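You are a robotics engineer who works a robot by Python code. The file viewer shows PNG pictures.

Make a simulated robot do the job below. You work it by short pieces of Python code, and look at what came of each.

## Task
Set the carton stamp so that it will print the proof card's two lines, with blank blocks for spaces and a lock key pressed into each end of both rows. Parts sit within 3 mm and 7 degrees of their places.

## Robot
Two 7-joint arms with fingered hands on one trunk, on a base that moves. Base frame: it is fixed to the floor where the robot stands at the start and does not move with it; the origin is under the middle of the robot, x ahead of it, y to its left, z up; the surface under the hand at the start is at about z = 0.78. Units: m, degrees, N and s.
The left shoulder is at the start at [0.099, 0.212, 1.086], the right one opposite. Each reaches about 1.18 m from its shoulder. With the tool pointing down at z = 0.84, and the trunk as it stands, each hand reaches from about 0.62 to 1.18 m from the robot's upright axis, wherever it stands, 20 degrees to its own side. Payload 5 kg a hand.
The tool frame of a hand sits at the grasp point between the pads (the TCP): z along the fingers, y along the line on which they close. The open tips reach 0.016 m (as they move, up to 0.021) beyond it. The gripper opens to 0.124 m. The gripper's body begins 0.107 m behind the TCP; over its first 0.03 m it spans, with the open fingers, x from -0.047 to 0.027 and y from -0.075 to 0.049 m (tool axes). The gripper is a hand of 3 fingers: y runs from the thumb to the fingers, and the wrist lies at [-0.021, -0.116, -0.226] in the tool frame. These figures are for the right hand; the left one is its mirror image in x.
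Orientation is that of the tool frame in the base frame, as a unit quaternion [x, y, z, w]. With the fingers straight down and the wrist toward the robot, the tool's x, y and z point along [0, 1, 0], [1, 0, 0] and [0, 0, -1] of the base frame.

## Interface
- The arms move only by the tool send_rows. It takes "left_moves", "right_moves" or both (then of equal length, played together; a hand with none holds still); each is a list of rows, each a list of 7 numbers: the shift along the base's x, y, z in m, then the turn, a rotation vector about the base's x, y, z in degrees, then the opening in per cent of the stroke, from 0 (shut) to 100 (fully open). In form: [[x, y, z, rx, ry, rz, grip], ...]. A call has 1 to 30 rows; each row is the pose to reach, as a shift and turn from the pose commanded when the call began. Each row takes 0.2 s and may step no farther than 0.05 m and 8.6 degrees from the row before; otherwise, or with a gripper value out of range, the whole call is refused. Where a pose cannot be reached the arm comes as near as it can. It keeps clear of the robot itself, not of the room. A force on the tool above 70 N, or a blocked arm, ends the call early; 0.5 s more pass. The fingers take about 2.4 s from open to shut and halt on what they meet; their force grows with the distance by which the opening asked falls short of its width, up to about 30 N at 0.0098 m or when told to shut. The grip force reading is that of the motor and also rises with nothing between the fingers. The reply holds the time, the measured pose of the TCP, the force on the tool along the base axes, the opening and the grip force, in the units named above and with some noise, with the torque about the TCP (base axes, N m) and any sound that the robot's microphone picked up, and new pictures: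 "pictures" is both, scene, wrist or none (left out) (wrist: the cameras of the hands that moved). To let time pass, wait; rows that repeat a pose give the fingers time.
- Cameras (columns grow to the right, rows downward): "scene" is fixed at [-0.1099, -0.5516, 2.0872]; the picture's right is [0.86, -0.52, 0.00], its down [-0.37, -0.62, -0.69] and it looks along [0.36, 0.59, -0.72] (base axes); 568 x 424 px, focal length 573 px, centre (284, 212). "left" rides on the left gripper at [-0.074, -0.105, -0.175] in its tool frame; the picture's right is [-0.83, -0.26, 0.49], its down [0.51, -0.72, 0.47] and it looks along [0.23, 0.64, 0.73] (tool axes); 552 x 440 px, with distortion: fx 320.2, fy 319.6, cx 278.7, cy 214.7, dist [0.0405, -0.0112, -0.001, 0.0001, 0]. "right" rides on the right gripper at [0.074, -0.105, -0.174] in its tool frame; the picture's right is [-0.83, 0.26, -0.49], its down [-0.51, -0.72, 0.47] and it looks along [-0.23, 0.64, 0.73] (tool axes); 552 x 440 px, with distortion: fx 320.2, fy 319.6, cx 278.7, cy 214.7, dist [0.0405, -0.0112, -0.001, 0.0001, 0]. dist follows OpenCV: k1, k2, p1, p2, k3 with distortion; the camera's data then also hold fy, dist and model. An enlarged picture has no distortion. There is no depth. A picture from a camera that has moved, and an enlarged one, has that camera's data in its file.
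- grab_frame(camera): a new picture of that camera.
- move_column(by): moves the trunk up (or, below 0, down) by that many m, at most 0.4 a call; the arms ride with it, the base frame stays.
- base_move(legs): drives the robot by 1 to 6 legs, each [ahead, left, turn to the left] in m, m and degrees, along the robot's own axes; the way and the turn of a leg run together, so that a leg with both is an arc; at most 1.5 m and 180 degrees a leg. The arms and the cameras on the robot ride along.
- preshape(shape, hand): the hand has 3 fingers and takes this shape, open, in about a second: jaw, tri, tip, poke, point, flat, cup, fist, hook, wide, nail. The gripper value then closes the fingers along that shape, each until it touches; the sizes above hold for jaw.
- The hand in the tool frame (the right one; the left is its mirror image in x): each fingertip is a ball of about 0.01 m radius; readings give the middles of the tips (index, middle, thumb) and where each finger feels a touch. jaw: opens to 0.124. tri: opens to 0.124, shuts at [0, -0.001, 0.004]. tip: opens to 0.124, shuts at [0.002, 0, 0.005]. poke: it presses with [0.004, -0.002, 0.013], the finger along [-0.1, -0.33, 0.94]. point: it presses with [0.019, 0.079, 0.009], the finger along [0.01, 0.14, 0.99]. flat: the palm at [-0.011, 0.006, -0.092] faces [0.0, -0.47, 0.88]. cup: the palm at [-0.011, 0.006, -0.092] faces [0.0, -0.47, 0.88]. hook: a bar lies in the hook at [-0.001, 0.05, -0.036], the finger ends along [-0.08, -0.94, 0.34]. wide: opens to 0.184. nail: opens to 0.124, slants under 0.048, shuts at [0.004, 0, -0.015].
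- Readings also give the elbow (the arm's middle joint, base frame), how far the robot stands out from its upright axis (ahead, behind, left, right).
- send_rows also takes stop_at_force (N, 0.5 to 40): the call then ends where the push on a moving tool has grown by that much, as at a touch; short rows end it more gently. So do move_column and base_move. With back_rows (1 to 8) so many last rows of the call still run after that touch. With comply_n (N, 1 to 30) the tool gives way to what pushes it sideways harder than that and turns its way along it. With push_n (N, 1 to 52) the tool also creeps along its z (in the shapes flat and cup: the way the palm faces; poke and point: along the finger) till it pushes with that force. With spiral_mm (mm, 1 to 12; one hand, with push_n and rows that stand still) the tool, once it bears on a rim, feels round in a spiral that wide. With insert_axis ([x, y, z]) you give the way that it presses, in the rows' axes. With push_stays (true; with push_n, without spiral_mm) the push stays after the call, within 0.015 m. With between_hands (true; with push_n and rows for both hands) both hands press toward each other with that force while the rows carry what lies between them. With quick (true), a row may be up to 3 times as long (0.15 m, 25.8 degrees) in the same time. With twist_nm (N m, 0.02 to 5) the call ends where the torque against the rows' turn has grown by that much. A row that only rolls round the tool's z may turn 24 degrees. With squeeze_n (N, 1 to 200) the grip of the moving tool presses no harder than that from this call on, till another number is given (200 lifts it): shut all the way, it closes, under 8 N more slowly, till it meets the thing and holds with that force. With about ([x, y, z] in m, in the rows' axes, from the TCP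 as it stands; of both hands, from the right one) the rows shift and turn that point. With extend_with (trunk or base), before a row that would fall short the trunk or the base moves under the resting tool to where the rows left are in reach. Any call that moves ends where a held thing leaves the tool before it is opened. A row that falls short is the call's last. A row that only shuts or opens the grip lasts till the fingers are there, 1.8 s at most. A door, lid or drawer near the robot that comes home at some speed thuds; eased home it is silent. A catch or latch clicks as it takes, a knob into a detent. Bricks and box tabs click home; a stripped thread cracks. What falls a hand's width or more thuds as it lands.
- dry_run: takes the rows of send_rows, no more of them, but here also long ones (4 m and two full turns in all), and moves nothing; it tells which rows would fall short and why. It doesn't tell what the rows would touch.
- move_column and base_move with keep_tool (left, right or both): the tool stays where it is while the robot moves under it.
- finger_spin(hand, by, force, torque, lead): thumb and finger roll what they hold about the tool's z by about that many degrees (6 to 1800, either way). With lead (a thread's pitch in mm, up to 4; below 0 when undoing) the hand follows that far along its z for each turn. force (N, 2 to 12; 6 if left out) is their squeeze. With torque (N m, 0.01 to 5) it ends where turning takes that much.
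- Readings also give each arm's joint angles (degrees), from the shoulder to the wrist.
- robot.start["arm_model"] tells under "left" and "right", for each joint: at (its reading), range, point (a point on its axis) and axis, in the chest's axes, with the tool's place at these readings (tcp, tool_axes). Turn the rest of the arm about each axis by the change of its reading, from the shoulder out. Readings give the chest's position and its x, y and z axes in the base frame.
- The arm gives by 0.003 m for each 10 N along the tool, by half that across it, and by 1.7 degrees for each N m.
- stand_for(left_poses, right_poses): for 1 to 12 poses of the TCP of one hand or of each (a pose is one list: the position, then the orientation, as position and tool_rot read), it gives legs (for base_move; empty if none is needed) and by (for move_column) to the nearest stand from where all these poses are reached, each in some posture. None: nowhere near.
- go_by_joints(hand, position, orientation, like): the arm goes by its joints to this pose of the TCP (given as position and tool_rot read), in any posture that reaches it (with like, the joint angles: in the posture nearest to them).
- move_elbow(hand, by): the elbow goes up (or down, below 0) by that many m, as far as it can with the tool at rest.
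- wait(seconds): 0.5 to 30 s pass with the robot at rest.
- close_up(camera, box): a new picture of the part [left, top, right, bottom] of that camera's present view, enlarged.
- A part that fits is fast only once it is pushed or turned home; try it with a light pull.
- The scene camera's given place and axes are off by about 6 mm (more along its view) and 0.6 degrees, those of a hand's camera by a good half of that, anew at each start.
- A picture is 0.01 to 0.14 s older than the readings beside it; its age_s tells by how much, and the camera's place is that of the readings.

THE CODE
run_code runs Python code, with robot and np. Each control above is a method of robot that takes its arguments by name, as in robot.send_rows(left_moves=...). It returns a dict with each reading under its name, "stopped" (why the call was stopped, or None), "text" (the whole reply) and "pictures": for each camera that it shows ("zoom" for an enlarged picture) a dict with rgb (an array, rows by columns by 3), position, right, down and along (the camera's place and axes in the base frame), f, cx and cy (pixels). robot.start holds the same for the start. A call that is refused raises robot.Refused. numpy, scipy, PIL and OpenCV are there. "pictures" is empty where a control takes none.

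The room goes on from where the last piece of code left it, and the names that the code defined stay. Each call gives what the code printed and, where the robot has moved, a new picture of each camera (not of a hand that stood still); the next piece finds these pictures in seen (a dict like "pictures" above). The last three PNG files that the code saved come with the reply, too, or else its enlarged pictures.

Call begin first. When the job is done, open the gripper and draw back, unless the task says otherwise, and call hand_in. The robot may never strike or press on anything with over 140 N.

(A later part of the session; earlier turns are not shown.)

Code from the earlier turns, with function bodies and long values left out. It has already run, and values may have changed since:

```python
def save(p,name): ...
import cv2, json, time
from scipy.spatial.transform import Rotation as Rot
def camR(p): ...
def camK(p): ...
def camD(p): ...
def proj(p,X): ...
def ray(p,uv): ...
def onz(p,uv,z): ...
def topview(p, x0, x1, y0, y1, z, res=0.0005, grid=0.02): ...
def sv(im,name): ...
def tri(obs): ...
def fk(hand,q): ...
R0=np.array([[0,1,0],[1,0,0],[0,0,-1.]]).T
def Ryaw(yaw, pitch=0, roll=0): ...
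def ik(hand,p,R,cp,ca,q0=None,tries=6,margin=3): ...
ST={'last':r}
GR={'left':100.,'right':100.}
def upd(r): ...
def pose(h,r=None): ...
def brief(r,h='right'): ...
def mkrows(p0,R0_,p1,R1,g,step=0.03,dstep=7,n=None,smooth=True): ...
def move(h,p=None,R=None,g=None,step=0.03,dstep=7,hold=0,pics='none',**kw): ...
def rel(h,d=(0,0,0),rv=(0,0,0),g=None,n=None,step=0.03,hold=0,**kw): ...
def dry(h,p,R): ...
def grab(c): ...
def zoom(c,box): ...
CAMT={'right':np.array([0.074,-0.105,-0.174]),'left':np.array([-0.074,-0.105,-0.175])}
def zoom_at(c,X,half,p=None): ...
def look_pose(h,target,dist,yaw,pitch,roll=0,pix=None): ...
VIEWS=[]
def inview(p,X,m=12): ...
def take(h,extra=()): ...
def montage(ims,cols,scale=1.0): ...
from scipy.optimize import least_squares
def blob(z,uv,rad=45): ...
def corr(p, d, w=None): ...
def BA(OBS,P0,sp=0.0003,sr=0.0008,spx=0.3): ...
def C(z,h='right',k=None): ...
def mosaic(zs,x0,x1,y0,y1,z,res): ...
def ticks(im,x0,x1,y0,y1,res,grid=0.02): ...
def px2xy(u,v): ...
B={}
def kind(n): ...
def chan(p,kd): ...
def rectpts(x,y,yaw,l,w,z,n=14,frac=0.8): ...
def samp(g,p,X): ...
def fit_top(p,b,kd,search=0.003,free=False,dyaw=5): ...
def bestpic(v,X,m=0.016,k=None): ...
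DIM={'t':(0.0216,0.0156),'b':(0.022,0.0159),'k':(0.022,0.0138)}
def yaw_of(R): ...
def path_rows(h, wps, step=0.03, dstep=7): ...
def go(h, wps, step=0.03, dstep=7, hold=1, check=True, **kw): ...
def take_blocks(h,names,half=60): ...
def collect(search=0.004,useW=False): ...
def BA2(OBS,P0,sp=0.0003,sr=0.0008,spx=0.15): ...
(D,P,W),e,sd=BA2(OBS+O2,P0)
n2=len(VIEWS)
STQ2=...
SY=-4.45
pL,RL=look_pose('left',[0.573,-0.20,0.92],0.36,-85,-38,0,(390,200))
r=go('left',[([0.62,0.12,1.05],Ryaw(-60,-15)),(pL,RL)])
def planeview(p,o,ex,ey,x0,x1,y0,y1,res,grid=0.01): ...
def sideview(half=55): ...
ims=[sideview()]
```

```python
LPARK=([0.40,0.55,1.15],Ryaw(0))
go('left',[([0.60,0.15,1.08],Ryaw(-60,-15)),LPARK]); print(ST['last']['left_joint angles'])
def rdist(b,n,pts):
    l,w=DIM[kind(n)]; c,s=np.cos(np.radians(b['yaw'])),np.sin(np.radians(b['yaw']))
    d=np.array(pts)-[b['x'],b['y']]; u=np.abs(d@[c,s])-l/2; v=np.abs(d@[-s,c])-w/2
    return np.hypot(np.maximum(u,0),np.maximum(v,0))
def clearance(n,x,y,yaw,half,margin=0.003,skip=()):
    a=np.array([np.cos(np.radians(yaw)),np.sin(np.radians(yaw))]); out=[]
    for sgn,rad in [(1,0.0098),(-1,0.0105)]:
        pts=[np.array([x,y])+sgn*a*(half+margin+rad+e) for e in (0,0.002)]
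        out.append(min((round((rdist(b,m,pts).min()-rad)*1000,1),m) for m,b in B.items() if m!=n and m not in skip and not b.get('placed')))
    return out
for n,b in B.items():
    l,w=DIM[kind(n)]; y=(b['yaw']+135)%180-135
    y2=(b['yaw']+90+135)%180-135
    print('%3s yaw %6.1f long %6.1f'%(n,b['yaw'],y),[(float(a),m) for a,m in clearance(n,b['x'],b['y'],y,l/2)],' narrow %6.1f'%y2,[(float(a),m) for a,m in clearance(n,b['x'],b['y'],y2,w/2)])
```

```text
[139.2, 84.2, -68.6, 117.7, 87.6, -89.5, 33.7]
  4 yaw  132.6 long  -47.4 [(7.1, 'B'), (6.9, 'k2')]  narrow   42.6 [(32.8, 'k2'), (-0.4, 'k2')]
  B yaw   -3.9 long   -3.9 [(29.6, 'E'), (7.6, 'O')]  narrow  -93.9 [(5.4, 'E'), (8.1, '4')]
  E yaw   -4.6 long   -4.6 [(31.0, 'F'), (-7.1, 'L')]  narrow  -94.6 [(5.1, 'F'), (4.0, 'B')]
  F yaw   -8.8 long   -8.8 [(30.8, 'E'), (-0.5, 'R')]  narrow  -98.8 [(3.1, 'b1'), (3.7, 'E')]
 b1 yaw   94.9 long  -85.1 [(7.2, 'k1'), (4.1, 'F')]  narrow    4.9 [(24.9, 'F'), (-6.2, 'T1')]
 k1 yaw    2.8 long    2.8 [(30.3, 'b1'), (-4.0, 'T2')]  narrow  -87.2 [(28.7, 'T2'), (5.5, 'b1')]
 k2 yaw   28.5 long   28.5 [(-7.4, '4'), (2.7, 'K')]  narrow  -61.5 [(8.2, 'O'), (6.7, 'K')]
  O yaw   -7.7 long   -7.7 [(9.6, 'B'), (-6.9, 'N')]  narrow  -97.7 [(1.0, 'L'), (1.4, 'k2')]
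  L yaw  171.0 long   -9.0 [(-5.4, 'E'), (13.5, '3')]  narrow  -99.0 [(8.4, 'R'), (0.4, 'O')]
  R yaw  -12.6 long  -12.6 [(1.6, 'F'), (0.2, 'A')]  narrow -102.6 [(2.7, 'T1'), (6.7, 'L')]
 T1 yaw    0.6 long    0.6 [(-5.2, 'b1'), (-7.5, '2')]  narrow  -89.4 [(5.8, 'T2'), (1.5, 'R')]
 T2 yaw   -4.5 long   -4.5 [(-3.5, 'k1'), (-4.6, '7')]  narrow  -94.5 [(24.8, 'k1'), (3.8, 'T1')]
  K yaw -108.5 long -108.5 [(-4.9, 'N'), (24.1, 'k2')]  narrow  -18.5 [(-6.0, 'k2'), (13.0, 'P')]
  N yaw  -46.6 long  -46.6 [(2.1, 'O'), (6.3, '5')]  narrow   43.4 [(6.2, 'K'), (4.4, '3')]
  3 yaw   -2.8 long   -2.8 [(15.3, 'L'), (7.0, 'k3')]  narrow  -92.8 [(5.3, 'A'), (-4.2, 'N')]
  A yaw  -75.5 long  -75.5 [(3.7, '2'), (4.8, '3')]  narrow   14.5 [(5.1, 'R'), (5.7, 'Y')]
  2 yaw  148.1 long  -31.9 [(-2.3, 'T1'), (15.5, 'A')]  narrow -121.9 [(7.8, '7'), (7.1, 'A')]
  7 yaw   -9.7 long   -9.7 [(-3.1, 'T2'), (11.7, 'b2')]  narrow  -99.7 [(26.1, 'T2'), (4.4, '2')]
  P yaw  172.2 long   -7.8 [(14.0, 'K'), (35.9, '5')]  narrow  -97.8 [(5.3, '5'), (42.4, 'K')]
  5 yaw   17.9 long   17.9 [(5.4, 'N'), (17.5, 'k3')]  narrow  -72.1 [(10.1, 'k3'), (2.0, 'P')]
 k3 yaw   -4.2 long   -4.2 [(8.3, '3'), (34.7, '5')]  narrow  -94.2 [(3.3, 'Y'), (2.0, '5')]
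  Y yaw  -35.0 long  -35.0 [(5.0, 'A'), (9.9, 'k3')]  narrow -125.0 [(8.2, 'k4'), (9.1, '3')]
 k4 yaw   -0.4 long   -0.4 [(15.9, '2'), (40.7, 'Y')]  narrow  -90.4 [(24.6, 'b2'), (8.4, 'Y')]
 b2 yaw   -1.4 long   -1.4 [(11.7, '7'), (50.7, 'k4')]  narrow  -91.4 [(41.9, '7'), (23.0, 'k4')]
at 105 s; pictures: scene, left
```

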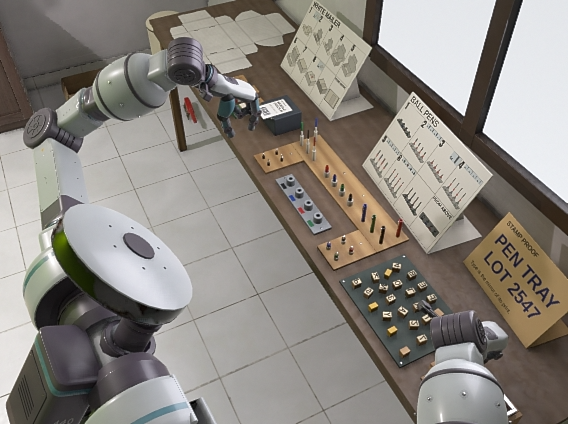

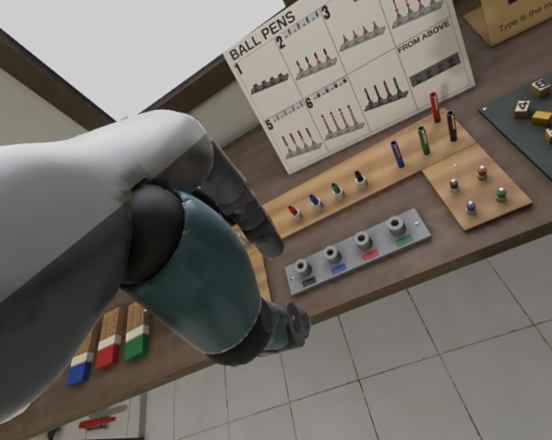

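```python
def settle(h='right'):
    return upd(robot.wait(seconds=0.5))
def servo(h,p,R,tol=0.0003,rtol=0.3,it=5,verbose=False,**kw):
    for i in range(it):
        p0,R0_=pose(h); d=np.array(p)-p0; rv=Rot.from_matrix(R@R0_.T).as_rotvec(degrees=True)
        if verbose: print('  err',d*1000,rv)
        if np.linalg.norm(d)<tol and np.linalg.norm(rv)<rtol: break
        r=rel(h,d,rv,step=0.01,hold=1,**kw)
        if r['stopped']: print('STOP',r['stopped']); break
    return (np.array(p)-pose(h)[0])*1000
b=B['k4']
rel('right',g=24)
go('right',[([0.56,-0.12,0.96],Ryaw(SY)),([b['x'],b['y'],0.93],Ryaw(0)),([b['x'],b['y'],b['z']+0.03],Ryaw(b['yaw']))])
print(servo('right',[b['x'],b['y'],b['z']+0.03],Ryaw(b['yaw']),verbose=True))
for i in range(3):
    r=settle(); print(r['right_position'],r['right_tool_rot'],r['right_fingertips'],r['right_width'],r.get('right_mean force'))
print(r['right_joint angles'])
z=zoom_at('right',[b['x'],b['y'],b['z']+0.005],50); save(z,'a.png')
print(fit_top(C(z),b,'k'))
```

```text
err [ 1.0563 -0.6905  0.    ] [ 0.2444  0.4044 -0.2035]
  err [-0.1437  0.3095 -0.4   ] [-0.1631 -0.3236  0.2828]
  err [-0.5437 -1.5905  1.    ] [ 0.0812  0.0807 -0.2846]
  err [ 1.0563  1.9095 -0.8   ] [ 0.0812  0.0807 -0.2846]
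  err [-2.0437  0.7095  0.6   ] [0.0813 0.0808 0.2828]
[ 1.6563 -2.1905  0.4   ]
[0.5352, 0.0124, 0.8367] [0.711, 0.703, -0.003, -0.003] [[0.0021, 0.0259, 0.0061], [-0.013, -0.0044, -0.0555], [0.0003, -0.0248, 0.0046]] 0.0281 [-0.5, -0.2, 0.04]
[0.5352, 0.0124, 0.8367] [0.711, 0.703, -0.003, -0.003] [[0.0021, 0.0259, 0.0061], [-0.013, -0.0044, -0.0555], [0.0003, -0.0248, 0.0046]] 0.0281 [-0.07, -0.02, -0.3]
[0.5352, 0.0124, 0.8367] [0.711, 0.703, -0.003, -0.003] [[0.0021, 0.0259, 0.0061], [-0.013, -0.0044, -0.0555], [0.0003, -0.0248, 0.0046]] 0.0281 [0.13, -0.03, 0.69]
[133.8, 42.9, -106.6, 117.8, -126.6, 70.7, -95.0]
{'x': np.float64(0.5361960461124284), 'y': np.float64(0.010743104102958376), 'yaw': np.float64(-0.2832574507356243), 'z': 0.807, 'l': 0.022, 'w': 0.0138, 'good': array([1.    , 0.0714, 1.    , 0.    ]), 'score': np.float32(32.665546)}
at 113 s; pictures: scene, right, a.png
```

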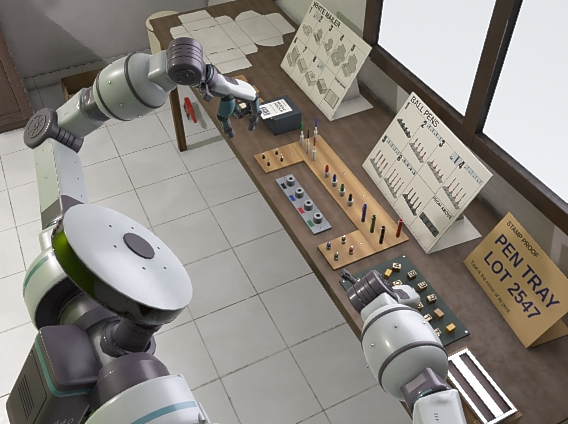

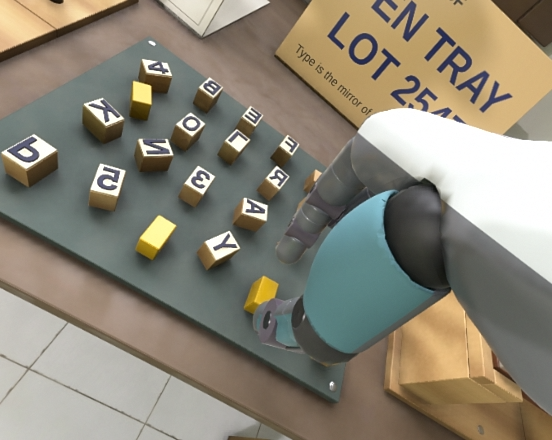

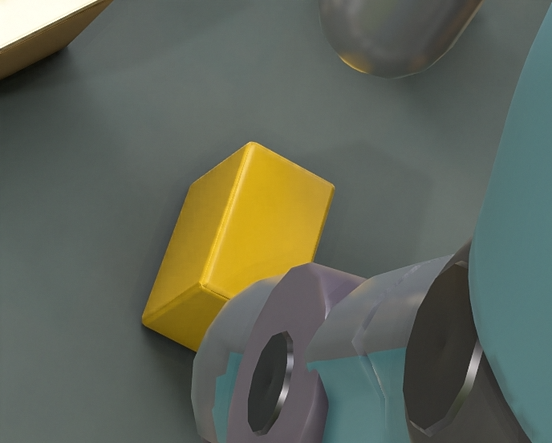

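```python
def chk():
    r=settle(); b=B['Y']
    z=zoom_at('right',[b['x'],b['y'],b['z']],50); f=fit_top(C(z),b,'t')
    p,R=pose('right')
    print('tcp',np.round((p-[0.5367,0.0104,0.837])*1000,1),'rot',np.round(Rot.from_matrix(R@R0.T).as_rotvec(degrees=True),2),'Yseen %.2f %.2f'%((f['x']-b['x'])*1000,(f['y']-b['y'])*1000),r['right_joint angles'],r['chest position'],r['robot x, y, heading'])
chk()
for i in range(4):
    rel('right',(0,0,0),hold=1); chk()
for d in [(0.001,0,0),(0.001,0,0),(0,-0.001,0),(0,-0.001,0),(0,0,0.002),(0,0,0.002),(0,0,-0.002),(0,0,-0.002)]:
    rel('right',d,hold=1); print(d,end=' '); chk()
sv(grab('right')['rgb'],'a.png')
```

```text
tcp [-1.5  2.  -0.3] rot [ 0.    0.49 -0.65] Yseen -0.42 0.14 [133.8, 42.9, -106.6, 117.7, -126.6, 70.7, -95.0] [-0.1212, 0.1005, 1.1202] [-0.1973, 0.1, -0.2]
tcp [-1.5  2.  -0.3] rot [ 0.    0.49 -0.65] Yseen -0.42 0.15 [133.8, 42.9, -106.6, 117.8, -126.6, 70.7, -95.0] [-0.1212, 0.1005, 1.1202] [-0.1973, 0.1, -0.2]
tcp [-1.5  2.  -0.3] rot [ 0.    0.49 -0.65] Yseen -0.42 0.15 [133.8, 42.9, -106.6, 117.8, -126.6, 70.7, -95.0] [-0.1212, 0.1005, 1.1202] [-0.1973, 0.1, -0.2]
tcp [-1.5  2.  -0.3] rot [ 0.    0.49 -0.65] Yseen -0.42 0.15 [133.8, 42.9, -106.6, 117.7, -126.6, 70.7, -95.0] [-0.1212, 0.1005, 1.1202] [-0.1973, 0.1, -0.2]
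tcp [-1.5  2.  -0.3] rot [ 0.    0.49 -0.65] Yseen -0.42 0.15 [133.8, 42.9, -106.6, 117.8, -126.6, 70.7, -95.0] [-0.1212, 0.1005, 1.1202] [-0.1973, 0.1, -0.2]
(0.001, 0, 0) tcp [-0.7  0.3 -0.3] rot [ 0.    0.49 -0.65] Yseen -0.18 1.19 [134.8, 42.6, -108.0, 117.6, -126.3, 69.9, -94.6] [-0.1212, 0.1009, 1.1223] [-0.1973, 0.1, -0.2]
(0.001, 0, 0) tcp [1.6 1.5 0.5] rot [ 0.    0.49 -0.65] Yseen 0.39 0.47 [134.8, 42.5, -107.9, 117.3, -126.2, 69.8, -94.7] [-0.1211, 0.101, 1.1223] [-0.1973, 0.1, -0.2]
(0, -0.001, 0) tcp [ 1.1  0.3 -0.4] rot [ 0.    0.49 -0.65] Yseen -0.12 0.79 [134.8, 42.6, -107.9, 117.3, -126.2, 69.7, -94.8] [-0.1211, 0.101, 1.1223] [-0.1973, 0.1, -0.2]
(0, -0.001, 0) tcp [ 2.5 -2.6  0.8] rot [ 0.    0.49 -0.65] Yseen -0.52 0.64 [134.9, 42.8, -107.9, 117.3, -126.1, 69.7, -95.0] [-0.1211, 0.101, 1.1223] [-0.1973, 0.1, -0.2]
(0, 0, 0.002) tcp [ 1.7 -1.6  1.9] rot [ 0.    0.49 -0.65] Yseen -0.69 -0.20 [135.0, 42.8, -107.8, 117.3, -125.9, 69.8, -95.1] [-0.1211, 0.101, 1.1223] [-0.1973, 0.1, -0.2]
(0, 0, 0.002) tcp [ 1.9 -1.2  5.7] rot [ 0.    0.49 -0.65] Yseen 0.91 0.44 [135.1, 42.9, -107.7, 117.4, -125.7, 69.9, -95.2] [-0.1211, 0.101, 1.1223] [-0.1973, 0.1, -0.2]
(0, 0, -0.002) tcp [ 2.4 -1.4  2.9] rot [ 0.    0.49 -0.65] Yseen -0.50 0.89 [135.0, 42.8, -107.7, 117.3, -125.9, 69.8, -95.2] [-0.1211, 0.101, 1.1223] [-0.1973, 0.1, -0.2]
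(0, 0, -0.002) tcp [ 2.8 -2.1  0.8] rot [ 0.    0.49 -0.65] Yseen -0.51 0.62 [134.8, 42.8, -107.8, 117.3, -126.1, 69.7, -95.1] [-0.1211, 0.101, 1.1223] [-0.1973, 0.1, -0.2]
at 127 s; pictures: scene, right, a.png
```

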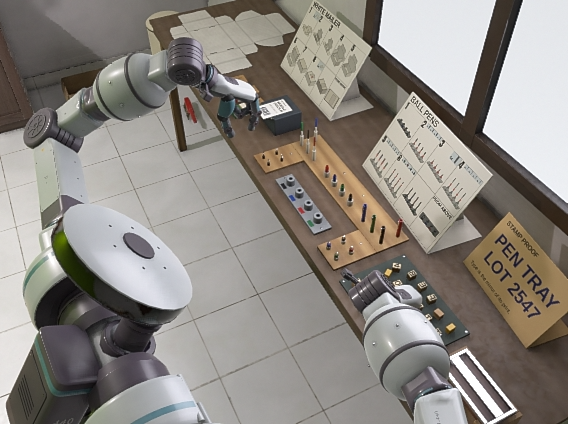

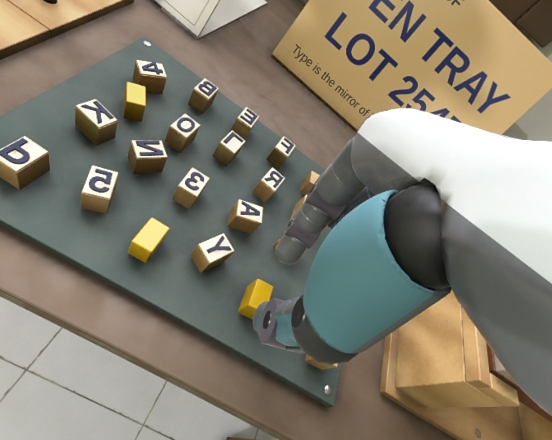

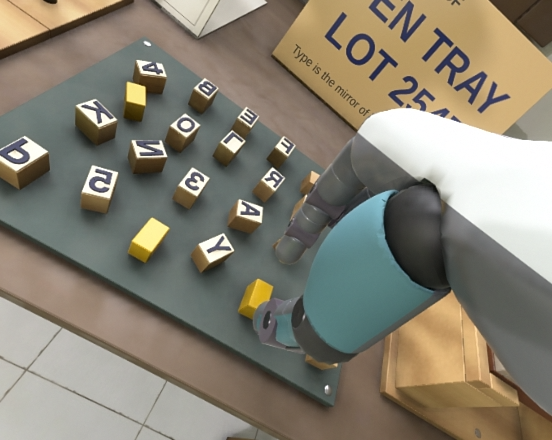

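```python
def locate(h='right',boxes=((0,40,280,263),(30,130,310,353)),names=None):
    zs=[C(zoom(h,bx),h) for bx in boxes]
    obs=[]
    for z in zs:
        for n,b in B.items():
            if b.get('placed') or kind(n)!='t' or (names and n not in names): continue
            X=[b['x'],b['y'],b['z']]
            if not inview(z,X,45): continue
            f=fit_top(z,b,'t',search=0.0024,dyaw=0)
            if f['good'].min()>0.75 and f['score']>15: obs.append((z,X,proj(z,[f['x'],f['y'],f['z']])[0]))
    p,R=pose(h)
    def res(w):
        Rw=Rot.from_rotvec(w[3:]); e=[]
        for z,X,uv in obs:
            e+=list((proj(z,p+Rw.inv().apply(np.array(X)-p-w[:3]))[0]-uv)*320/z['f']/0.1)
        return np.r_[e,w[:3]/0.002,w[3:]/0.003]
    s=least_squares(res,np.zeros(6),x_scale=0.001,loss='soft_l1')
    return p+s.x[:3],Rot.from_rotvec(s.x[3:]).as_matrix()@R,len(obs),np.sqrt(np.mean(s.fun[:-6]**2))*0.1
prev=None
def chk2(d=None):
    global prev
    r=settle(); p,R=pose('right'); pt,Rt,n,e=locate()
    q=r['right_joint angles']
    print(d,'true',np.round((pt-[0.5367,0.0104,0.837])*1000,2),'step',None if prev is None else np.round((pt-prev)*1000,2),'read-true',np.round((p-pt)*1000,2),'rot',np.round(Rot.from_matrix(Rt@R0.T).as_rotvec(degrees=True),2),n,round(e,2),r['chest position'][2]); prev=pt
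chk2()
for d in [(-1,0,0),(-1,0,0),(-1,0,0),(0,1,0),(0,1,0),(0,1,0),(0.5,0,0),(0.5,0,0),(0,-0.5,0),(0,-0.5,0),(0,0,5),(0,0,-5),(0,0,-5),(0,0,-5),(0,0,10)]:
    rel('right',np.array(d)/1000,hold=1); chk2(d)
sv(grab('right')['rgb'],'a.png')
```

```text
None true [ 3.05 -3.11  1.38] step None read-true [-0.25  1.01 -0.48] rot [-0.    0.48 -0.66] 1 0.0 1.1223
(-1, 0, 0) true [ 1.01 -0.66  1.28] step [-2.04  2.45 -0.1 ] read-true [ 1.09  0.56 -0.48] rot [ 0.06  0.58 -0.69] 4 0.04 1.1223
numpy/_core/fromnumeric.py:3860: RuntimeWarning: Mean of empty slice.
  return _methods._mean(a, axis=axis, dtype=dtype,
numpy/_core/_methods.py:144: RuntimeWarning: invalid value encountered in scalar divide
  ret = ret.dtype.type(ret / rcount)
(-1, 0, 0) true [ 1.1 -1.4 -1. ] step [ 0.09 -0.74 -2.28] read-true [0. 0. 0.] rot [ 0.    0.49 -0.65] 0 nan 1.1223
(-1, 0, 0) true [-2.14 -0.91  0.18] step [-3.24  0.49  1.18] read-true [ 0.64 -0.59 -0.38] rot [-0.02  0.56 -0.72] 5 0.03 1.1223
(0, 1, 0) true [-1.16 -2.22  1.78] step [ 0.98 -1.3   1.6 ] read-true [ 0.16  0.72 -0.88] rot [-0.    0.59 -0.66] 4 0.04 1.1223
(0, 1, 0) true [-2.91  0.4   1.32] step [-1.75  2.61 -0.45] read-true [ 0.81  0.1  -0.32] rot [ 0.02  0.55 -0.73] 4 0.02 1.1223
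(0, 1, 0) true [-1.86  0.61  2.86] step [1.05 0.21 1.54] read-true [ 1.06  0.19 -0.66] rot [ 0.02  0.56 -0.65] 3 0.04 1.1223
(0.5, 0, 0) true [-1.48  0.51  2.5 ] step [ 0.38 -0.1  -0.36] read-true [ 0.78  0.19 -0.2 ] rot [-0.    0.47 -0.7 ] 2 0.01 1.1223
(0.5, 0, 0) true [0.68 0.76 0.46] step [ 2.15  0.25 -2.04] read-true [-0.38  0.64 -0.56] rot [-0.    0.48 -0.66] 1 0.0 1.1223
(0, -0.5, 0) true [-2.34 -1.07  1.05] step [-3.01 -1.83  0.59] read-true [ 0.94  1.37 -0.55] rot [-0.01  0.5  -0.66] 4 0.03 1.1223
(0, -0.5, 0) true [-1.17 -1.1   1.23] step [ 1.17 -0.04  0.18] read-true [-0.13  0.9  -0.23] rot [-0.02  0.65 -0.6 ] 7 0.03 1.1223
(0, 0, 5) true [-0.81 -1.03  4.72] step [0.35 0.08 3.49] read-true [ 0.01  0.93 -0.02] rot [ 0.02  0.55 -0.76] 4 0.01 1.1223
(0, 0, -5) true [-1.81  0.46 -0.22] step [-1.    1.49 -4.94] read-true [ 1.31 -0.06  0.52] rot [-0.05  0.65 -0.65] 11 0.05 1.1223
(0, 0, -5) true [-1.62  0.03 -4.76] step [ 0.19 -0.43 -4.54] read-true [0.52 0.77 0.36] rot [-0.    0.49 -0.66] 1 0.0 1.1223
(0, 0, -5) true [ -1.19  -0.14 -10.52] step [ 0.43 -0.17 -5.75] read-true [-0.21  0.74  0.22] rot [-0.02  0.63 -0.66] 12 0.05 1.1223
(0, 0, 10) true [-1.35 -0.1   2.14] step [-0.16  0.04 12.66] read-true [ 0.35  0.5  -0.34] rot [ 0.03  0.52 -0.65] 4 0.02 1.1223
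at 143 s; pictures: scene, a.png
```

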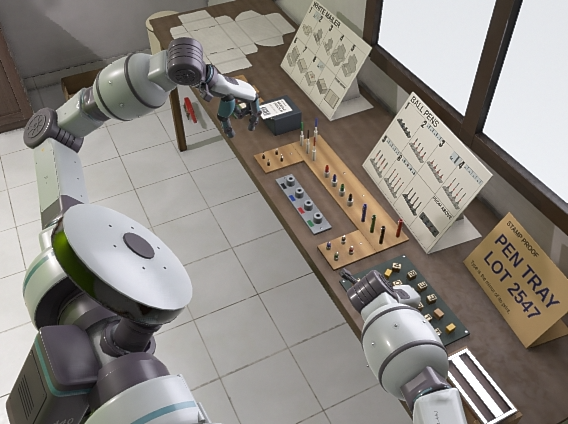

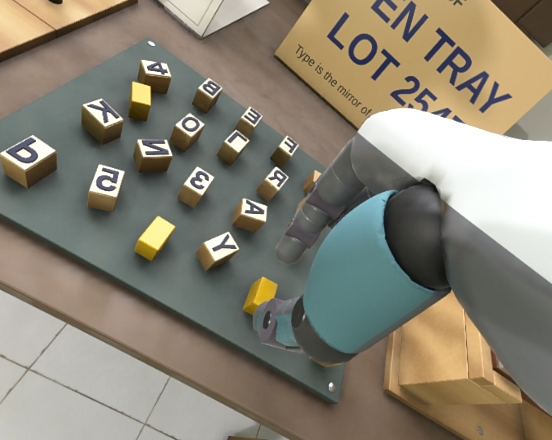

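```python
import warnings; warnings.filterwarnings('ignore')
def locate(h='right',boxes=((70,60,290,235),(60,130,280,305)),names=None):
    zs=[C(zoom(h,bx),h) for bx in boxes]
    obs=[]
    for z in zs:
        for n,b in B.items():
            if b.get('placed') or kind(n)!='t' or (names and n not in names): continue
            X=[b['x'],b['y'],b['z']]
            if not inview(z,X,45): continue
            f=fit_top(z,b,'t',search=0.0028,dyaw=0)
            if f['good'].min()>0.45 and f['score']>15: obs.append((z,X,proj(z,[f['x'],f['y'],f['z']])[0]))
    p,R=pose(h)
    def res(w):
        Rw=Rot.from_rotvec(w[3:]); e=[]
        for z,X,uv in obs:
            e+=list((proj(z,p+Rw.inv().apply(np.array(X)-p-w[:3]))[0]-uv)*320/z['f']/0.1)
        return np.r_[e,w[:3]/0.002,w[3:]/0.003]
    s=least_squares(res,np.zeros(6),x_scale=0.001,loss='soft_l1')
    return p+s.x[:3],Rot.from_rotvec(s.x[3:]).as_matrix()@R,len(obs),np.sqrt(np.mean(s.fun[:-6]**2))*0.1
chk2()
for d in [(0.1,0,0),(0.1,0,0),(0.2,0,0),(0.2,0,0),(0,0.3,0),(0,0.3,0),(0,-0.4,0),(0,-0.4,0),(-0.05,0,0),(-0.05,0,0)]:
    rel('right',np.array(d)/1000,hold=1); chk2(d)
sv(grab('right')['rgb'],'a.png')
```

```text
None true [-1.16 -0.18  2.14] step [ 0.19 -0.07  0.  ] read-true [ 0.16  0.48 -0.34] rot [-0.    0.58 -0.61] 9 0.02 1.1223
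(0.1, 0, 0) true [-1.1  -0.2   2.01] step [ 0.06 -0.02 -0.13] read-true [ 0.1   0.5  -0.21] rot [-0.02  0.53 -0.6 ] 6 0.02 1.1223
(0.1, 0, 0) true [-1.13 -0.18  2.1 ] step [-0.03  0.02  0.08] read-true [ 0.13  0.48 -0.3 ] rot [-0.02  0.57 -0.61] 6 0.02 1.1223
(0.2, 0, 0) true [-1.13 -0.08  2.07] step [ 0.    0.09 -0.03] read-true [ 0.13  0.48 -0.27] rot [-0.01  0.55 -0.6 ] 8 0.02 1.1223
(0.2, 0, 0) true [ 0.46 -0.37 -0.25] step [ 1.6  -0.29 -2.31] read-true [-0.06  0.47  0.15] rot [-0.03  0.59 -0.62] 13 0.04 1.1223
(0, 0.3, 0) true [ 0.46 -0.4  -0.19] step [-0.01 -0.03  0.05] read-true [-0.06  0.5   0.09] rot [-0.03  0.59 -0.61] 13 0.04 1.1223
(0, 0.3, 0) true [ 0.56 -0.47 -0.24] step [ 0.1  -0.08 -0.05] read-true [-0.16  0.57  0.14] rot [-0.02  0.59 -0.61] 14 0.04 1.1223
(0, -0.4, 0) true [ 0.54 -0.39 -0.2 ] step [-0.02  0.09  0.04] read-true [-0.14  0.49  0.1 ] rot [-0.02  0.6  -0.61] 14 0.04 1.1223
(0, -0.4, 0) true [-0.31 -1.07 -0.77] step [-0.85 -0.68 -0.57] read-true [0.11 0.47 0.67] rot [-0.    0.72 -0.64] 14 0.04 1.1223
(-0.05, 0, 0) true [-0.31 -1.   -0.78] step [ 0.    0.06 -0.01] read-true [0.11 0.5  0.68] rot [-0.01  0.71 -0.64] 13 0.05 1.1223
(-0.05, 0, 0) true [-0.32 -1.01 -0.78] step [-0.02 -0.01 -0.  ] read-true [0.12 0.51 0.68] rot [-0.01  0.71 -0.64] 14 0.04 1.1223
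at 154 s; pictures: scene, a.png
```

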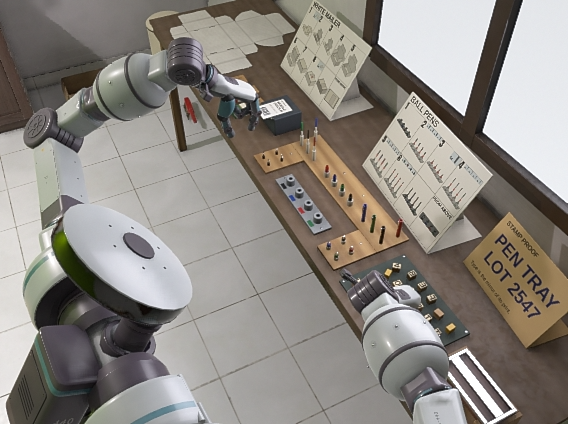

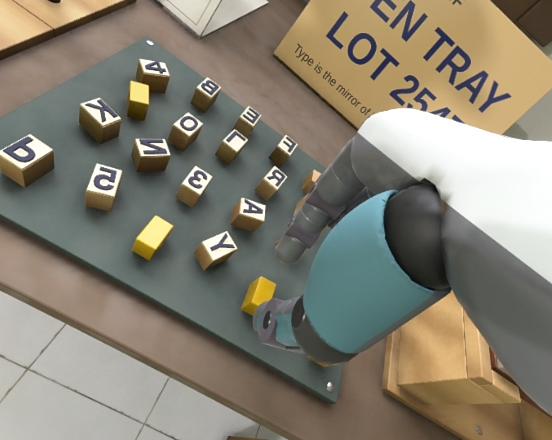

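```python
rel('right',(0,0,0.07),hold=1)
def show(r):
    t=r['text']; keep=[l for l in t.split('\n') if not l.startswith(('left','chest','robot x','stands','trunk','right_joint','right_elbow','right_shape'))]
    print(' | '.join(keep))
show(settle())
for n in [1,3,5]:
    r=rel('right',n=n,push_n=2); show(r)
    if r['right_position'][2]<0.86: break
```

```text
time_s: 155.3 | right_position: [0.5356, 0.0114, 0.9082] | right_tool_rot: [0.711, 0.703, -0.003, -0.003] | right_force: [0.9, -0.1, -0.4] | right_mean force: [0.01, 0.33, 0.17] | right_ft_torque: [0.01, -0.01, -0.02] | right_width: 0.0281 | right_grasp_force: 0.1 | right_fingertips: [[0.0021, 0.0259, 0.0061], [-0.013, -0.0044, -0.0555], [0.0003, -0.0248, 0.0046]]
time_s: 155.9 | right_position: [0.536, 0.0114, 0.9082] | right_tool_rot: [0.711, 0.703, -0.003, -0.003] | right_force: [0.2, 0.2, -0.3] | right_ft_torque: [0.03, -0.01, 0.0] | right_width: 0.0281 | right_grasp_force: 0.0 | right_fingertips: [[0.0021, 0.0259, 0.0061], [-0.013, -0.0044, -0.0555], [0.0003, -0.0248, 0.0046]] | right joints allow a turn about the tool's z of: [300.0, -50.0]
time_s: 156.8 | right_position: [0.5366, 0.0116, 0.9048] | right_tool_rot: [0.711, 0.703, -0.003, -0.003] | right_force: [0.5, 0.4, 0.0] | right_mean force: [0.02, 0.28, -0.15] | right_ft_torque: [-0.01, 0.01, -0.01] | right_width: 0.0281 | right_grasp_force: 0.1 | right_fingertips: [[0.0021, 0.0259, 0.0061], [-0.013, -0.0044, -0.0555], [0.0003, -0.0248, 0.0046]] | right joints allow a turn about the tool's z of: [300.0, -50.0]
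time_s: 158.0 | right_position: [0.5365, 0.0106, 0.902] | right_tool_rot: [0.711, 0.703, -0.003, -0.003] | right_force: [0.4, 0.2, 0.1] | right_mean force: [0.11, -0.02, -0.04] | right_ft_torque: [-0.03, -0.02, -0.01] | right_width: 0.0281 | right_grasp_force: 0.1 | right_fingertips: [[0.0021, 0.0259, 0.0061], [-0.013, -0.0044, -0.0555], [0.0003, -0.0248, 0.0046]] | right joints allow a turn about the tool's z of: [300.0, -50.0]
at 158 s; pictures: scene, right
```

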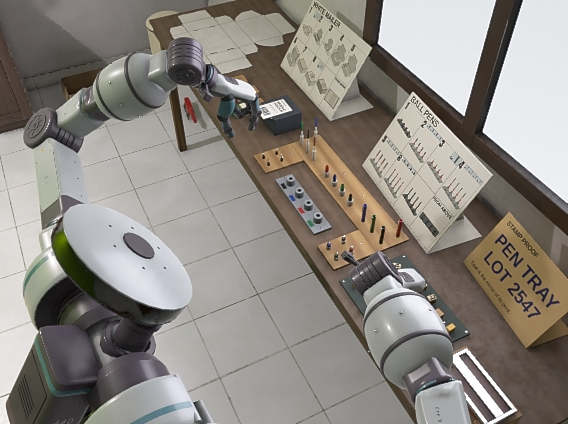

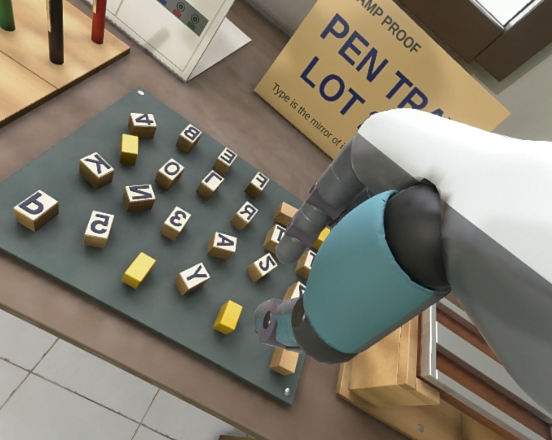

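```python
def locate(h='right',boxes=((70,100,290,275),(40,150,260,325)),names=None,_f=locate): return _f(h,boxes,names)
chk2()
for n,f in [(3,2),(3,2),(5,2),(5,2),(3,4),(3,4),(8,2)]:
    r=rel('right',n=n,push_n=f); chk2((n,f))
    if r['right_position'][2]<0.86: break
sv(grab('right')['rgb'],'a.png')
```

```text
None true [-0.67 -0.17 64.76] step [-0.35  0.84 65.54] read-true [0.57 0.37 0.04] rot [-0.07  0.57 -0.62] 18 0.03 1.1223
(3, 2) true [-2.08 -0.77 61.45] step [-1.41 -0.6  -3.31] read-true [0.88 1.17 0.25] rot [-0.1   0.66 -0.61] 19 0.03 1.1223
(3, 2) true [-1.39  1.98 59.6 ] step [ 0.69  2.75 -1.84] read-true [-0.01 -0.58  0.2 ] rot [ 0.01  0.45 -0.66] 17 0.03 1.1223
(5, 2) true [-1.74  0.47 55.93] step [-0.36 -1.51 -3.68] read-true [ 0.84  0.33 -0.03] rot [ 0.    0.6  -0.66] 17 0.03 1.1223
(5, 2) true [-1.06  1.37 51.77] step [ 0.68  0.91 -4.15] read-true [-0.34  0.23 -0.37] rot [-0.04  0.47 -0.72] 15 0.03 1.1223
(3, 4) true [-3.39  0.98 46.19] step [-2.33 -0.39 -5.58] read-true [ 1.79  0.22 -0.29] rot [-0.08  0.61 -0.63] 16 0.04 1.1223
(3, 4) true [-1.66 -2.85 42.14] step [ 1.73 -3.83 -4.05] read-true [ 0.96  2.05 -0.84] rot [-0.09  0.58 -0.79] 17 0.04 1.1223
(8, 2) true [-2.17 -0.59 34.82] step [-0.51  2.26 -7.33] read-true [ 1.57  0.69 -0.02] rot [-0.08  0.64 -0.73] 15 0.03 1.1223
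at 170 s; pictures: scene, right, a.png
```

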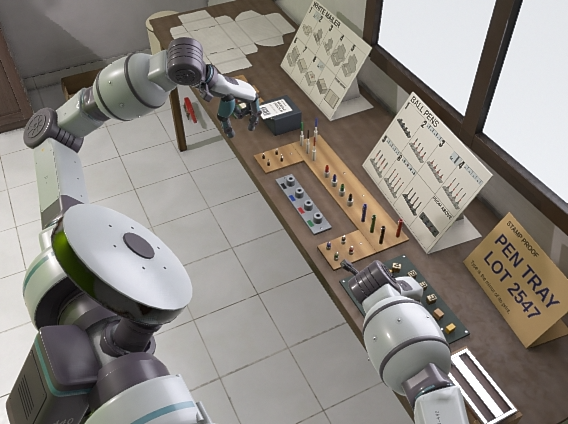

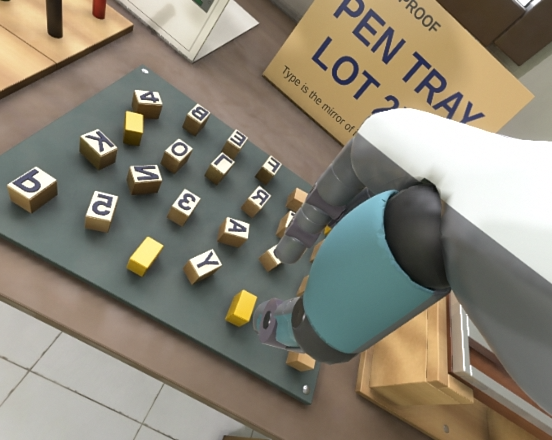

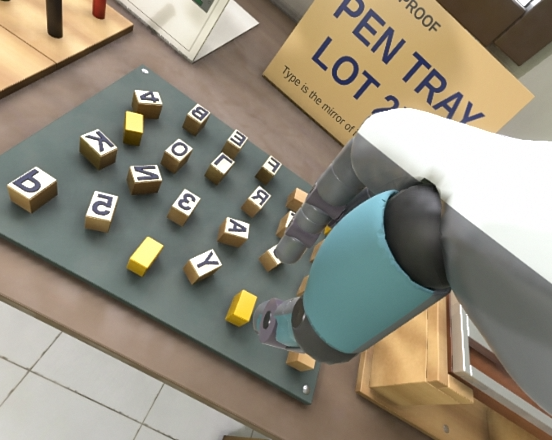

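```python
for by,kw in [(-0.004,{}),(-0.004,{}),(-0.008,{}),(0.008,{}),(-0.008,{'stop_at_force':3}),(0.016,{}),(-0.002,{}),(0.002,{})]:
    r=upd(robot.move_column(by=by,**kw)); chk2(by); print('    ',r['right_joint angles'],r['chest position'],r['chest axes'][0],r['stopped'])
sv(grab('right')['rgb'],'a.png')
```

```text
-0.004 true [-1.51  0.85 31.59] step [ 0.66  1.44 -3.22] read-true [-0.99  0.05 -0.29] rot [ 0.25  0.36 -0.29] 12 0.02 1.1177
     [115.9, 44.2, -81.3, 118.0, -129.5, 84.0, -106.3] [-0.1227, 0.1002, 1.1219] [0.8204, -0.002, -0.5719] None
-0.004 true [-0.18  0.64 28.37] step [ 1.33 -0.21 -3.23] read-true [-0.32  0.46 -1.77] rot [ 0.29  0.43 -0.33] 3 0.03 1.1139
     [110.1, 43.2, -73.2, 118.2, -131.7, 88.3, -109.8] [-0.1206, 0.1001, 1.114] [0.8154, -0.0017, -0.5789] None
-0.008 true [-1.86  1.9  18.92] step [-1.68  1.27 -9.45] read-true [ 0.46 -0.4  -1.12] rot [ 0.32  0.29 -0.29] 2 0.01 1.1054
     [108.6, 42.8, -70.8, 118.5, -132.5, 89.7, -110.7] [-0.1179, 0.0996, 1.1053] [0.8108, -0.0017, -0.5853] None
0.008 true [-2.87 -0.58 26.82] step [-1.01 -2.49  7.9 ] read-true [1.87 0.28 0.28] rot [ 0.33  0.46 -0.33] 14 0.04 1.1123
     [107.4, 42.5, -69.9, 118.2, -132.8, 90.0, -111.3] [-0.1186, 0.1002, 1.1122] [0.8145, -0.0018, -0.5801] None
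-0.008 true [ 0.36  1.18 18.33] step [ 3.23  1.76 -8.49] read-true [ 0.04  0.12 -1.03] rot [ 0.28  0.36 -0.37] 6 0.03 1.1072
     [107.4, 42.6, -69.8, 118.4, -133.0, 90.1, -111.3] [-0.118, 0.0992, 1.1073] [0.8115, -0.0017, -0.5843] None
0.016 true [ 0.36  0.78 34.04] step [ 0.   -0.4  15.71] read-true [-0.06 -0.58 -0.34] rot [ 0.07  0.28 -0.26] 14 0.04 1.1213
     [106.7, 42.3, -69.8, 118.1, -133.3, 90.1, -111.4] [-0.1204, 0.1, 1.1212] [0.8188, -0.0018, -0.5741] None
-0.002 true [-2.13  0.58 33.44] step [-2.49 -0.2  -0.6 ] read-true [ 0.23  0.72 -0.44] rot [ 0.14  0.29 -0.35] 14 0.04 1.1215
     [106.6, 42.4, -69.9, 118.1, -133.5, 89.9, -111.4] [-0.1204, 0.0998, 1.1215] [0.8192, -0.0018, -0.5736] None
0.002 true [-1.89  1.15 34.08] step [0.24 0.57 0.64] read-true [1.39 0.45 0.02] rot [ 0.04  0.31 -0.32] 14 0.04 1.1215
     [106.7, 42.4, -69.8, 118.1, -133.3, 90.1, -111.4] [-0.1204, 0.0997, 1.1215] [0.8191, -0.0018, -0.5736] None
at 182 s; pictures: scene, a.png
```

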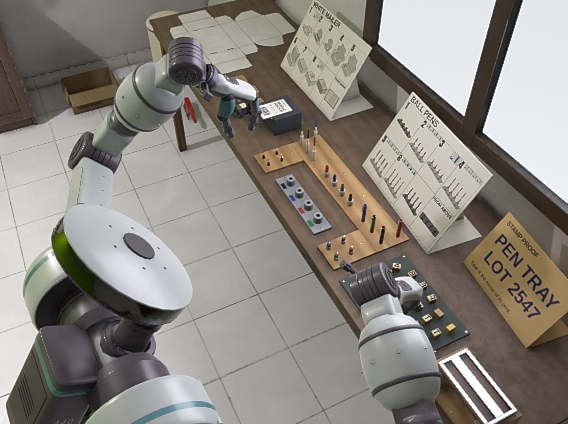

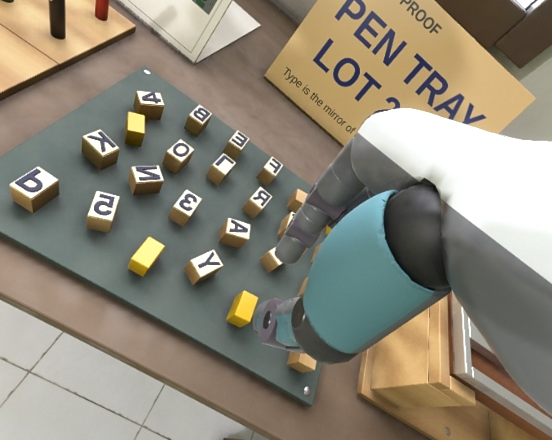

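```python
KF={}
def kf_reset(h='right'):
    p,R=pose(h); KF[h]={'p':p,'R':R,'vp':1.0,'vr':1.0,'lastp':p.copy(),'lastR':R.copy()}
def kf_step(h,d,rv,r,contact=False):
    k=KF[h]; k['p']=k['p']+np.array(d); k['R']=Rot.from_rotvec(rv,degrees=True).as_matrix()@k['R']
    p,R=pose(h,r)
    if r['stopped']: kf_reset(h); return
    if np.linalg.norm(p-k['lastp'])>0.00015 and not contact:
        k['vp']+=0.01+2*np.linalg.norm(d); g=k['vp']/(k['vp']+1); k['p']=k['p']+g*(p-k['p']); k['vp']*=1-g
    if np.degrees(np.linalg.norm(Rot.from_matrix(R@k['lastR'].T).as_rotvec()))>0.15 and not contact:
        k['vr']+=0.02; g=k['vr']/(k['vr']+1); k['R']=Rot.from_rotvec(g*Rot.from_matrix(R@k['R'].T).as_rotvec()).as_matrix()@k['R']; k['vr']*=1-g
    k['lastp']=p; k['lastR']=R
def cgo(wps,h='right',step=0.03,dstep=7,hold=1,check=None,contact=False,**kw):
    # waypoints (p,R) in commanded space; R None keeps the commanded orientation
    k=KF[h]; wps=[(np.array(p,float),R) for p,R in wps]; Rl=k['R']; w2=[]
    for p,R in wps:
        Rl=Rl if R is None else R; w2.append((p,Rl))
    seq=[]; pa,Ra=k['p'],k['R']
    for pb,Rb in w2:
        rv=Rot.from_matrix(Rb@Ra.T).as_rotvec()
        n=int(max(1,np.ceil(np.linalg.norm(pb-pa)/step),np.ceil(np.degrees(np.linalg.norm(rv))/dstep)))
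        seq+=[(pa+(pb-pa)*i/n,Rot.from_rotvec(rv*i/n).as_matrix()@Ra) for i in range(1,n+1)]; pa,Ra=pb,Rb
    def rows_of(sq):
        return [[float(x) for x in list(p-k['p'])+list(np.round(Rot.from_matrix(R@k['R'].T).as_rotvec(degrees=True),6))+[GR[h]]] for p,R in sq]
    if check or (check is None and len(seq)>4 and step>=0.01):
        sq=seq[::-1][::int(np.ceil(len(seq)/28))][::-1]
        t=robot.dry_run(**{h+'_moves':rows_of(sq)})['text']
        if 'every row is in reach' not in t: raise Exception(t)
    while seq:
        part=seq[:24] if len(seq)+hold>30 else seq; seq=seq[len(part):]
        rows=rows_of(part)
        if not seq: rows+=[rows[-1]]*hold
        r=upd(robot.send_rows(**{h+'_moves':rows},**kw)); kf_step(h,rows[-1][:3],rows[-1][3:6],r,contact); k=KF[h]
        if r['stopped']: print('STOPPED',r['stopped']); break
    return r
def grip(g,n=2,h='right',**kw):
    return rel(h,g=g,n=n,**kw)
def tips(r=None):
    t=np.array((r or ST['last'])['right_fingertips']); return t[0],t[2]
HB={'t':0.0220,'b':0.0205,'k':0.0205}
def boxedges(l,w,hh):
    # origin: middle of the top face; x along the long side; returns (a,b,n1,n2,tag)
    E=[]; X,Y,Z=np.eye(3)
    for s in (1,-1):
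        for z,nz,tag in ((0,Z,'top'),(-hh,-Z,'bot')):
            E.append((np.array([s*l/2,-w/2,z]),np.array([s*l/2,w/2,z]),s*X,nz,tag))
            E.append((np.array([-l/2,s*w/2,z]),np.array([l/2,s*w/2,z]),s*Y,nz,tag))
        for t in (1,-1):
            E.append((np.array([s*l/2,t*w/2,0]),np.array([s*l/2,t*w/2,-hh]),s*X,t*Y,'side'))
    return E
def drawbox(im,p,c,R,kd,col=(255,0,0),hidden=False):
    l,w={'t':(0.022,0.016),'b':(0.022,0.016),'k':(0.0222,0.014)}[kd]
    for a,b_,n1,n2,tag in boxedges(l,w,HB[kd]):
        A=c+R@a; Bq=c+R@b_; v=np.array(p['position'])-(A+Bq)/2
        if hidden or v@(R@n1)>0 or v@(R@n2)>0:
            uv=proj(p,[A,Bq]); cv2.line(im,tuple(int(x) for x in np.round(uv[0]*16)),tuple(int(x) for x in np.round(uv[1]*16)),col,1,cv2.LINE_AA,4)
    return im
def Rz(a): return Rot.from_euler('z',a,degrees=True).as_matrix()
kf_reset()
b=B['k4']
cgo([([b['x'],b['y']-0.001,b['z']+0.022],Ryaw(b['yaw']+2))])
settle(); z=C(zoom_at('right',[b['x'],b['y'],b['z']-0.003],48))
print(pose('right')[0],KF['right']['p'],fit_top(z,b,'k'))
sv(drawbox(z['rgb'].copy(),z,np.array([b['x'],b['y'],b['z']]),Rz(b['yaw']),'k'),'a.png')
```

```text
[0.5364 0.0079 0.83  ] [0.5365 0.0086 0.8294] {'x': np.float64(0.5374156549501383), 'y': np.float64(0.011834296795014495), 'yaw': np.float64(-0.23815390154828525), 'z': 0.807, 'l': 0.022, 'w': 0.0138, 'good': array([1.    , 0.    , 1.    , 0.1429]), 'score': np.float32(36.05355)}
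at 183 s; pictures: scene, right, a.png
```

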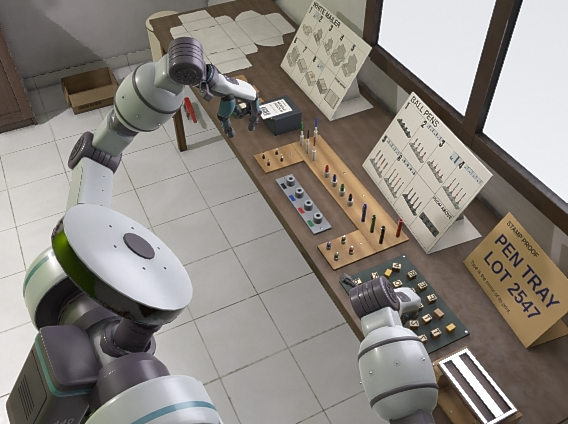

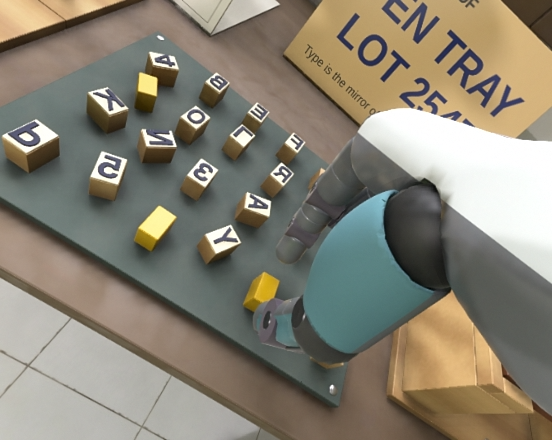

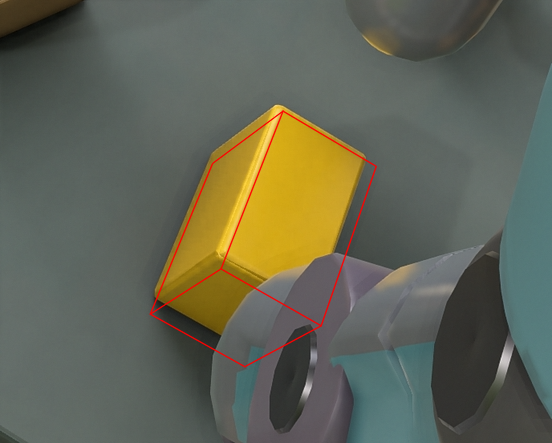

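```python
GY=-2.5
def grasp_pose(b,tyaw,depth=0.0):
    R=Ryaw(tyaw+GY); c=np.array([b['x'],b['y'],b['z']-depth])
    return c-R@np.array([0.0011,0,0]),R
p,R=grasp_pose(b,b['yaw'])
cgo([(p+[0,0,0.018],R)])
r=cgo([(p,R)],step=0.005,stop_at_force=4); show(settle())
z=C(zoom_at('right',[b['x'],b['y'],b['z']-0.003],48))
print(pose('right')[0]-p,fit_top(z,b,'k'))
sv(drawbox(z['rgb'].copy(),z,np.array([b['x'],b['y'],b['z']]),Rz(b['yaw']),'k'),'a.png')
```

```text
time_s: 185.4 | right_position: [0.5367, 0.0093, 0.8063] | right_tool_rot: [0.725, 0.689, -0.001, 0.0] | right_force: [-1.0, 0.4, 0.2] | right_mean force: [-0.46, 0.25, 0.21] | right_ft_torque: [0.0, 0.02, -0.03] | right_width: 0.0281 | right_grasp_force: 0.1 | right_fingertips: [[0.0021, 0.0259, 0.0061], [-0.013, -0.0044, -0.0555], [0.0003, -0.0248, 0.0046]]
[ 0.0001 -0.     -0.0007] {'x': np.float64(0.5379557896738638), 'y': np.float64(0.010813559027068702), 'yaw': np.float64(-0.3628134528056452), 'z': 0.807, 'l': 0.022, 'w': 0.0138, 'good': array([0.2143, 1.    , 1.    , 1.    ]), 'score': np.float32(43.471664)}
at 185 s; pictures: scene, right, a.png
```

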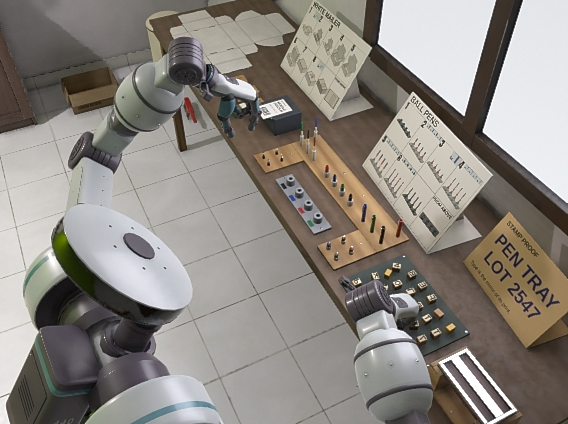

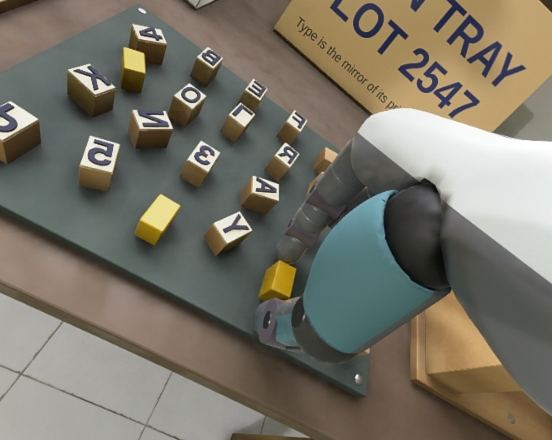

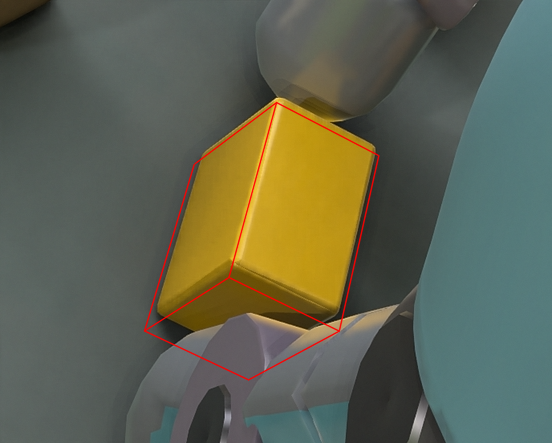

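```python
r=grip(0,n=3,squeeze_n=12); show(r); show(settle())
z1=C(zoom_at('right',[b['x'],b['y'],b['z']-0.003],48))
k=KF['right']
r=cgo([(k['p']+[0,0,0.03],None)],step=0.008); show(settle())
p,R=pose('right'); z2=C(zoom_at('right',p+[0,0,-0.003],48))
sv(montage([drawbox(z1['rgb'].copy(),z1,np.array([b['x'],b['y'],b['z']]),Rz(b['yaw']),'k'),z2['rgb']],2),'a.png')
```

```text
time_s: 187.2 | right_position: [0.5367, 0.0093, 0.8063] | right_tool_rot: [0.725, 0.689, -0.001, 0.0] | right_force: [-0.4, 0.4, -0.4] | right_mean force: [-0.02, 0.05, 0.19] | right_ft_torque: [-0.03, -0.01, 0.0] | right_width: 0.0174 | right_grasp_force: 12.3 | right_fingertips: [[0.0019, 0.018, 0.0057], [-0.0129, -0.0056, -0.0674], [0.0003, -0.0187, 0.0026]] | right_touch: [[0.0019, 0.0111, 0.0058], -, [-0.0001, -0.0116, 0.0029]] | right joints allow a turn about the tool's z of: [290.0, -50.0]
time_s: 187.7 | right_position: [0.5367, 0.0093, 0.8064] | right_tool_rot: [0.725, 0.689, -0.001, 0.0] | right_force: [-0.5, -0.3, 0.4] | right_mean force: [-0.2, 0.41, -0.13] | right_ft_torque: [-0.03, 0.03, 0.0] | right_width: 0.0174 | right_grasp_force: 12.2 | right_fingertips: [[0.0019, 0.018, 0.0057], [-0.013, -0.0048, -0.0706], [0.0003, -0.0187, 0.0026]] | right_touch: [[0.0015, 0.011, 0.0045], -, [-0.0003, -0.0111, 0.003]]
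time_s: 189.3 | right_position: [0.5366, 0.0093, 0.8361] | right_tool_rot: [0.725, 0.689, -0.001, 0.0] | right_force: [-0.8, -0.5, -0.4] | right_mean force: [0.04, 0.06, 0.05] | right_ft_torque: [0.01, 0.03, 0.0] | right_width: 0.0164 | right_grasp_force: 11.6 | right_fingertips: [[0.0021, 0.0177, 0.0049], [-0.0128, -0.0033, -0.0709], [0.0014, -0.0194, 0.0034]] | right_touch: [[0.002, 0.0113, 0.0054], -, [0.0007, -0.0104, 0.0044]]
at 189 s; pictures: scene, right, a.png
```

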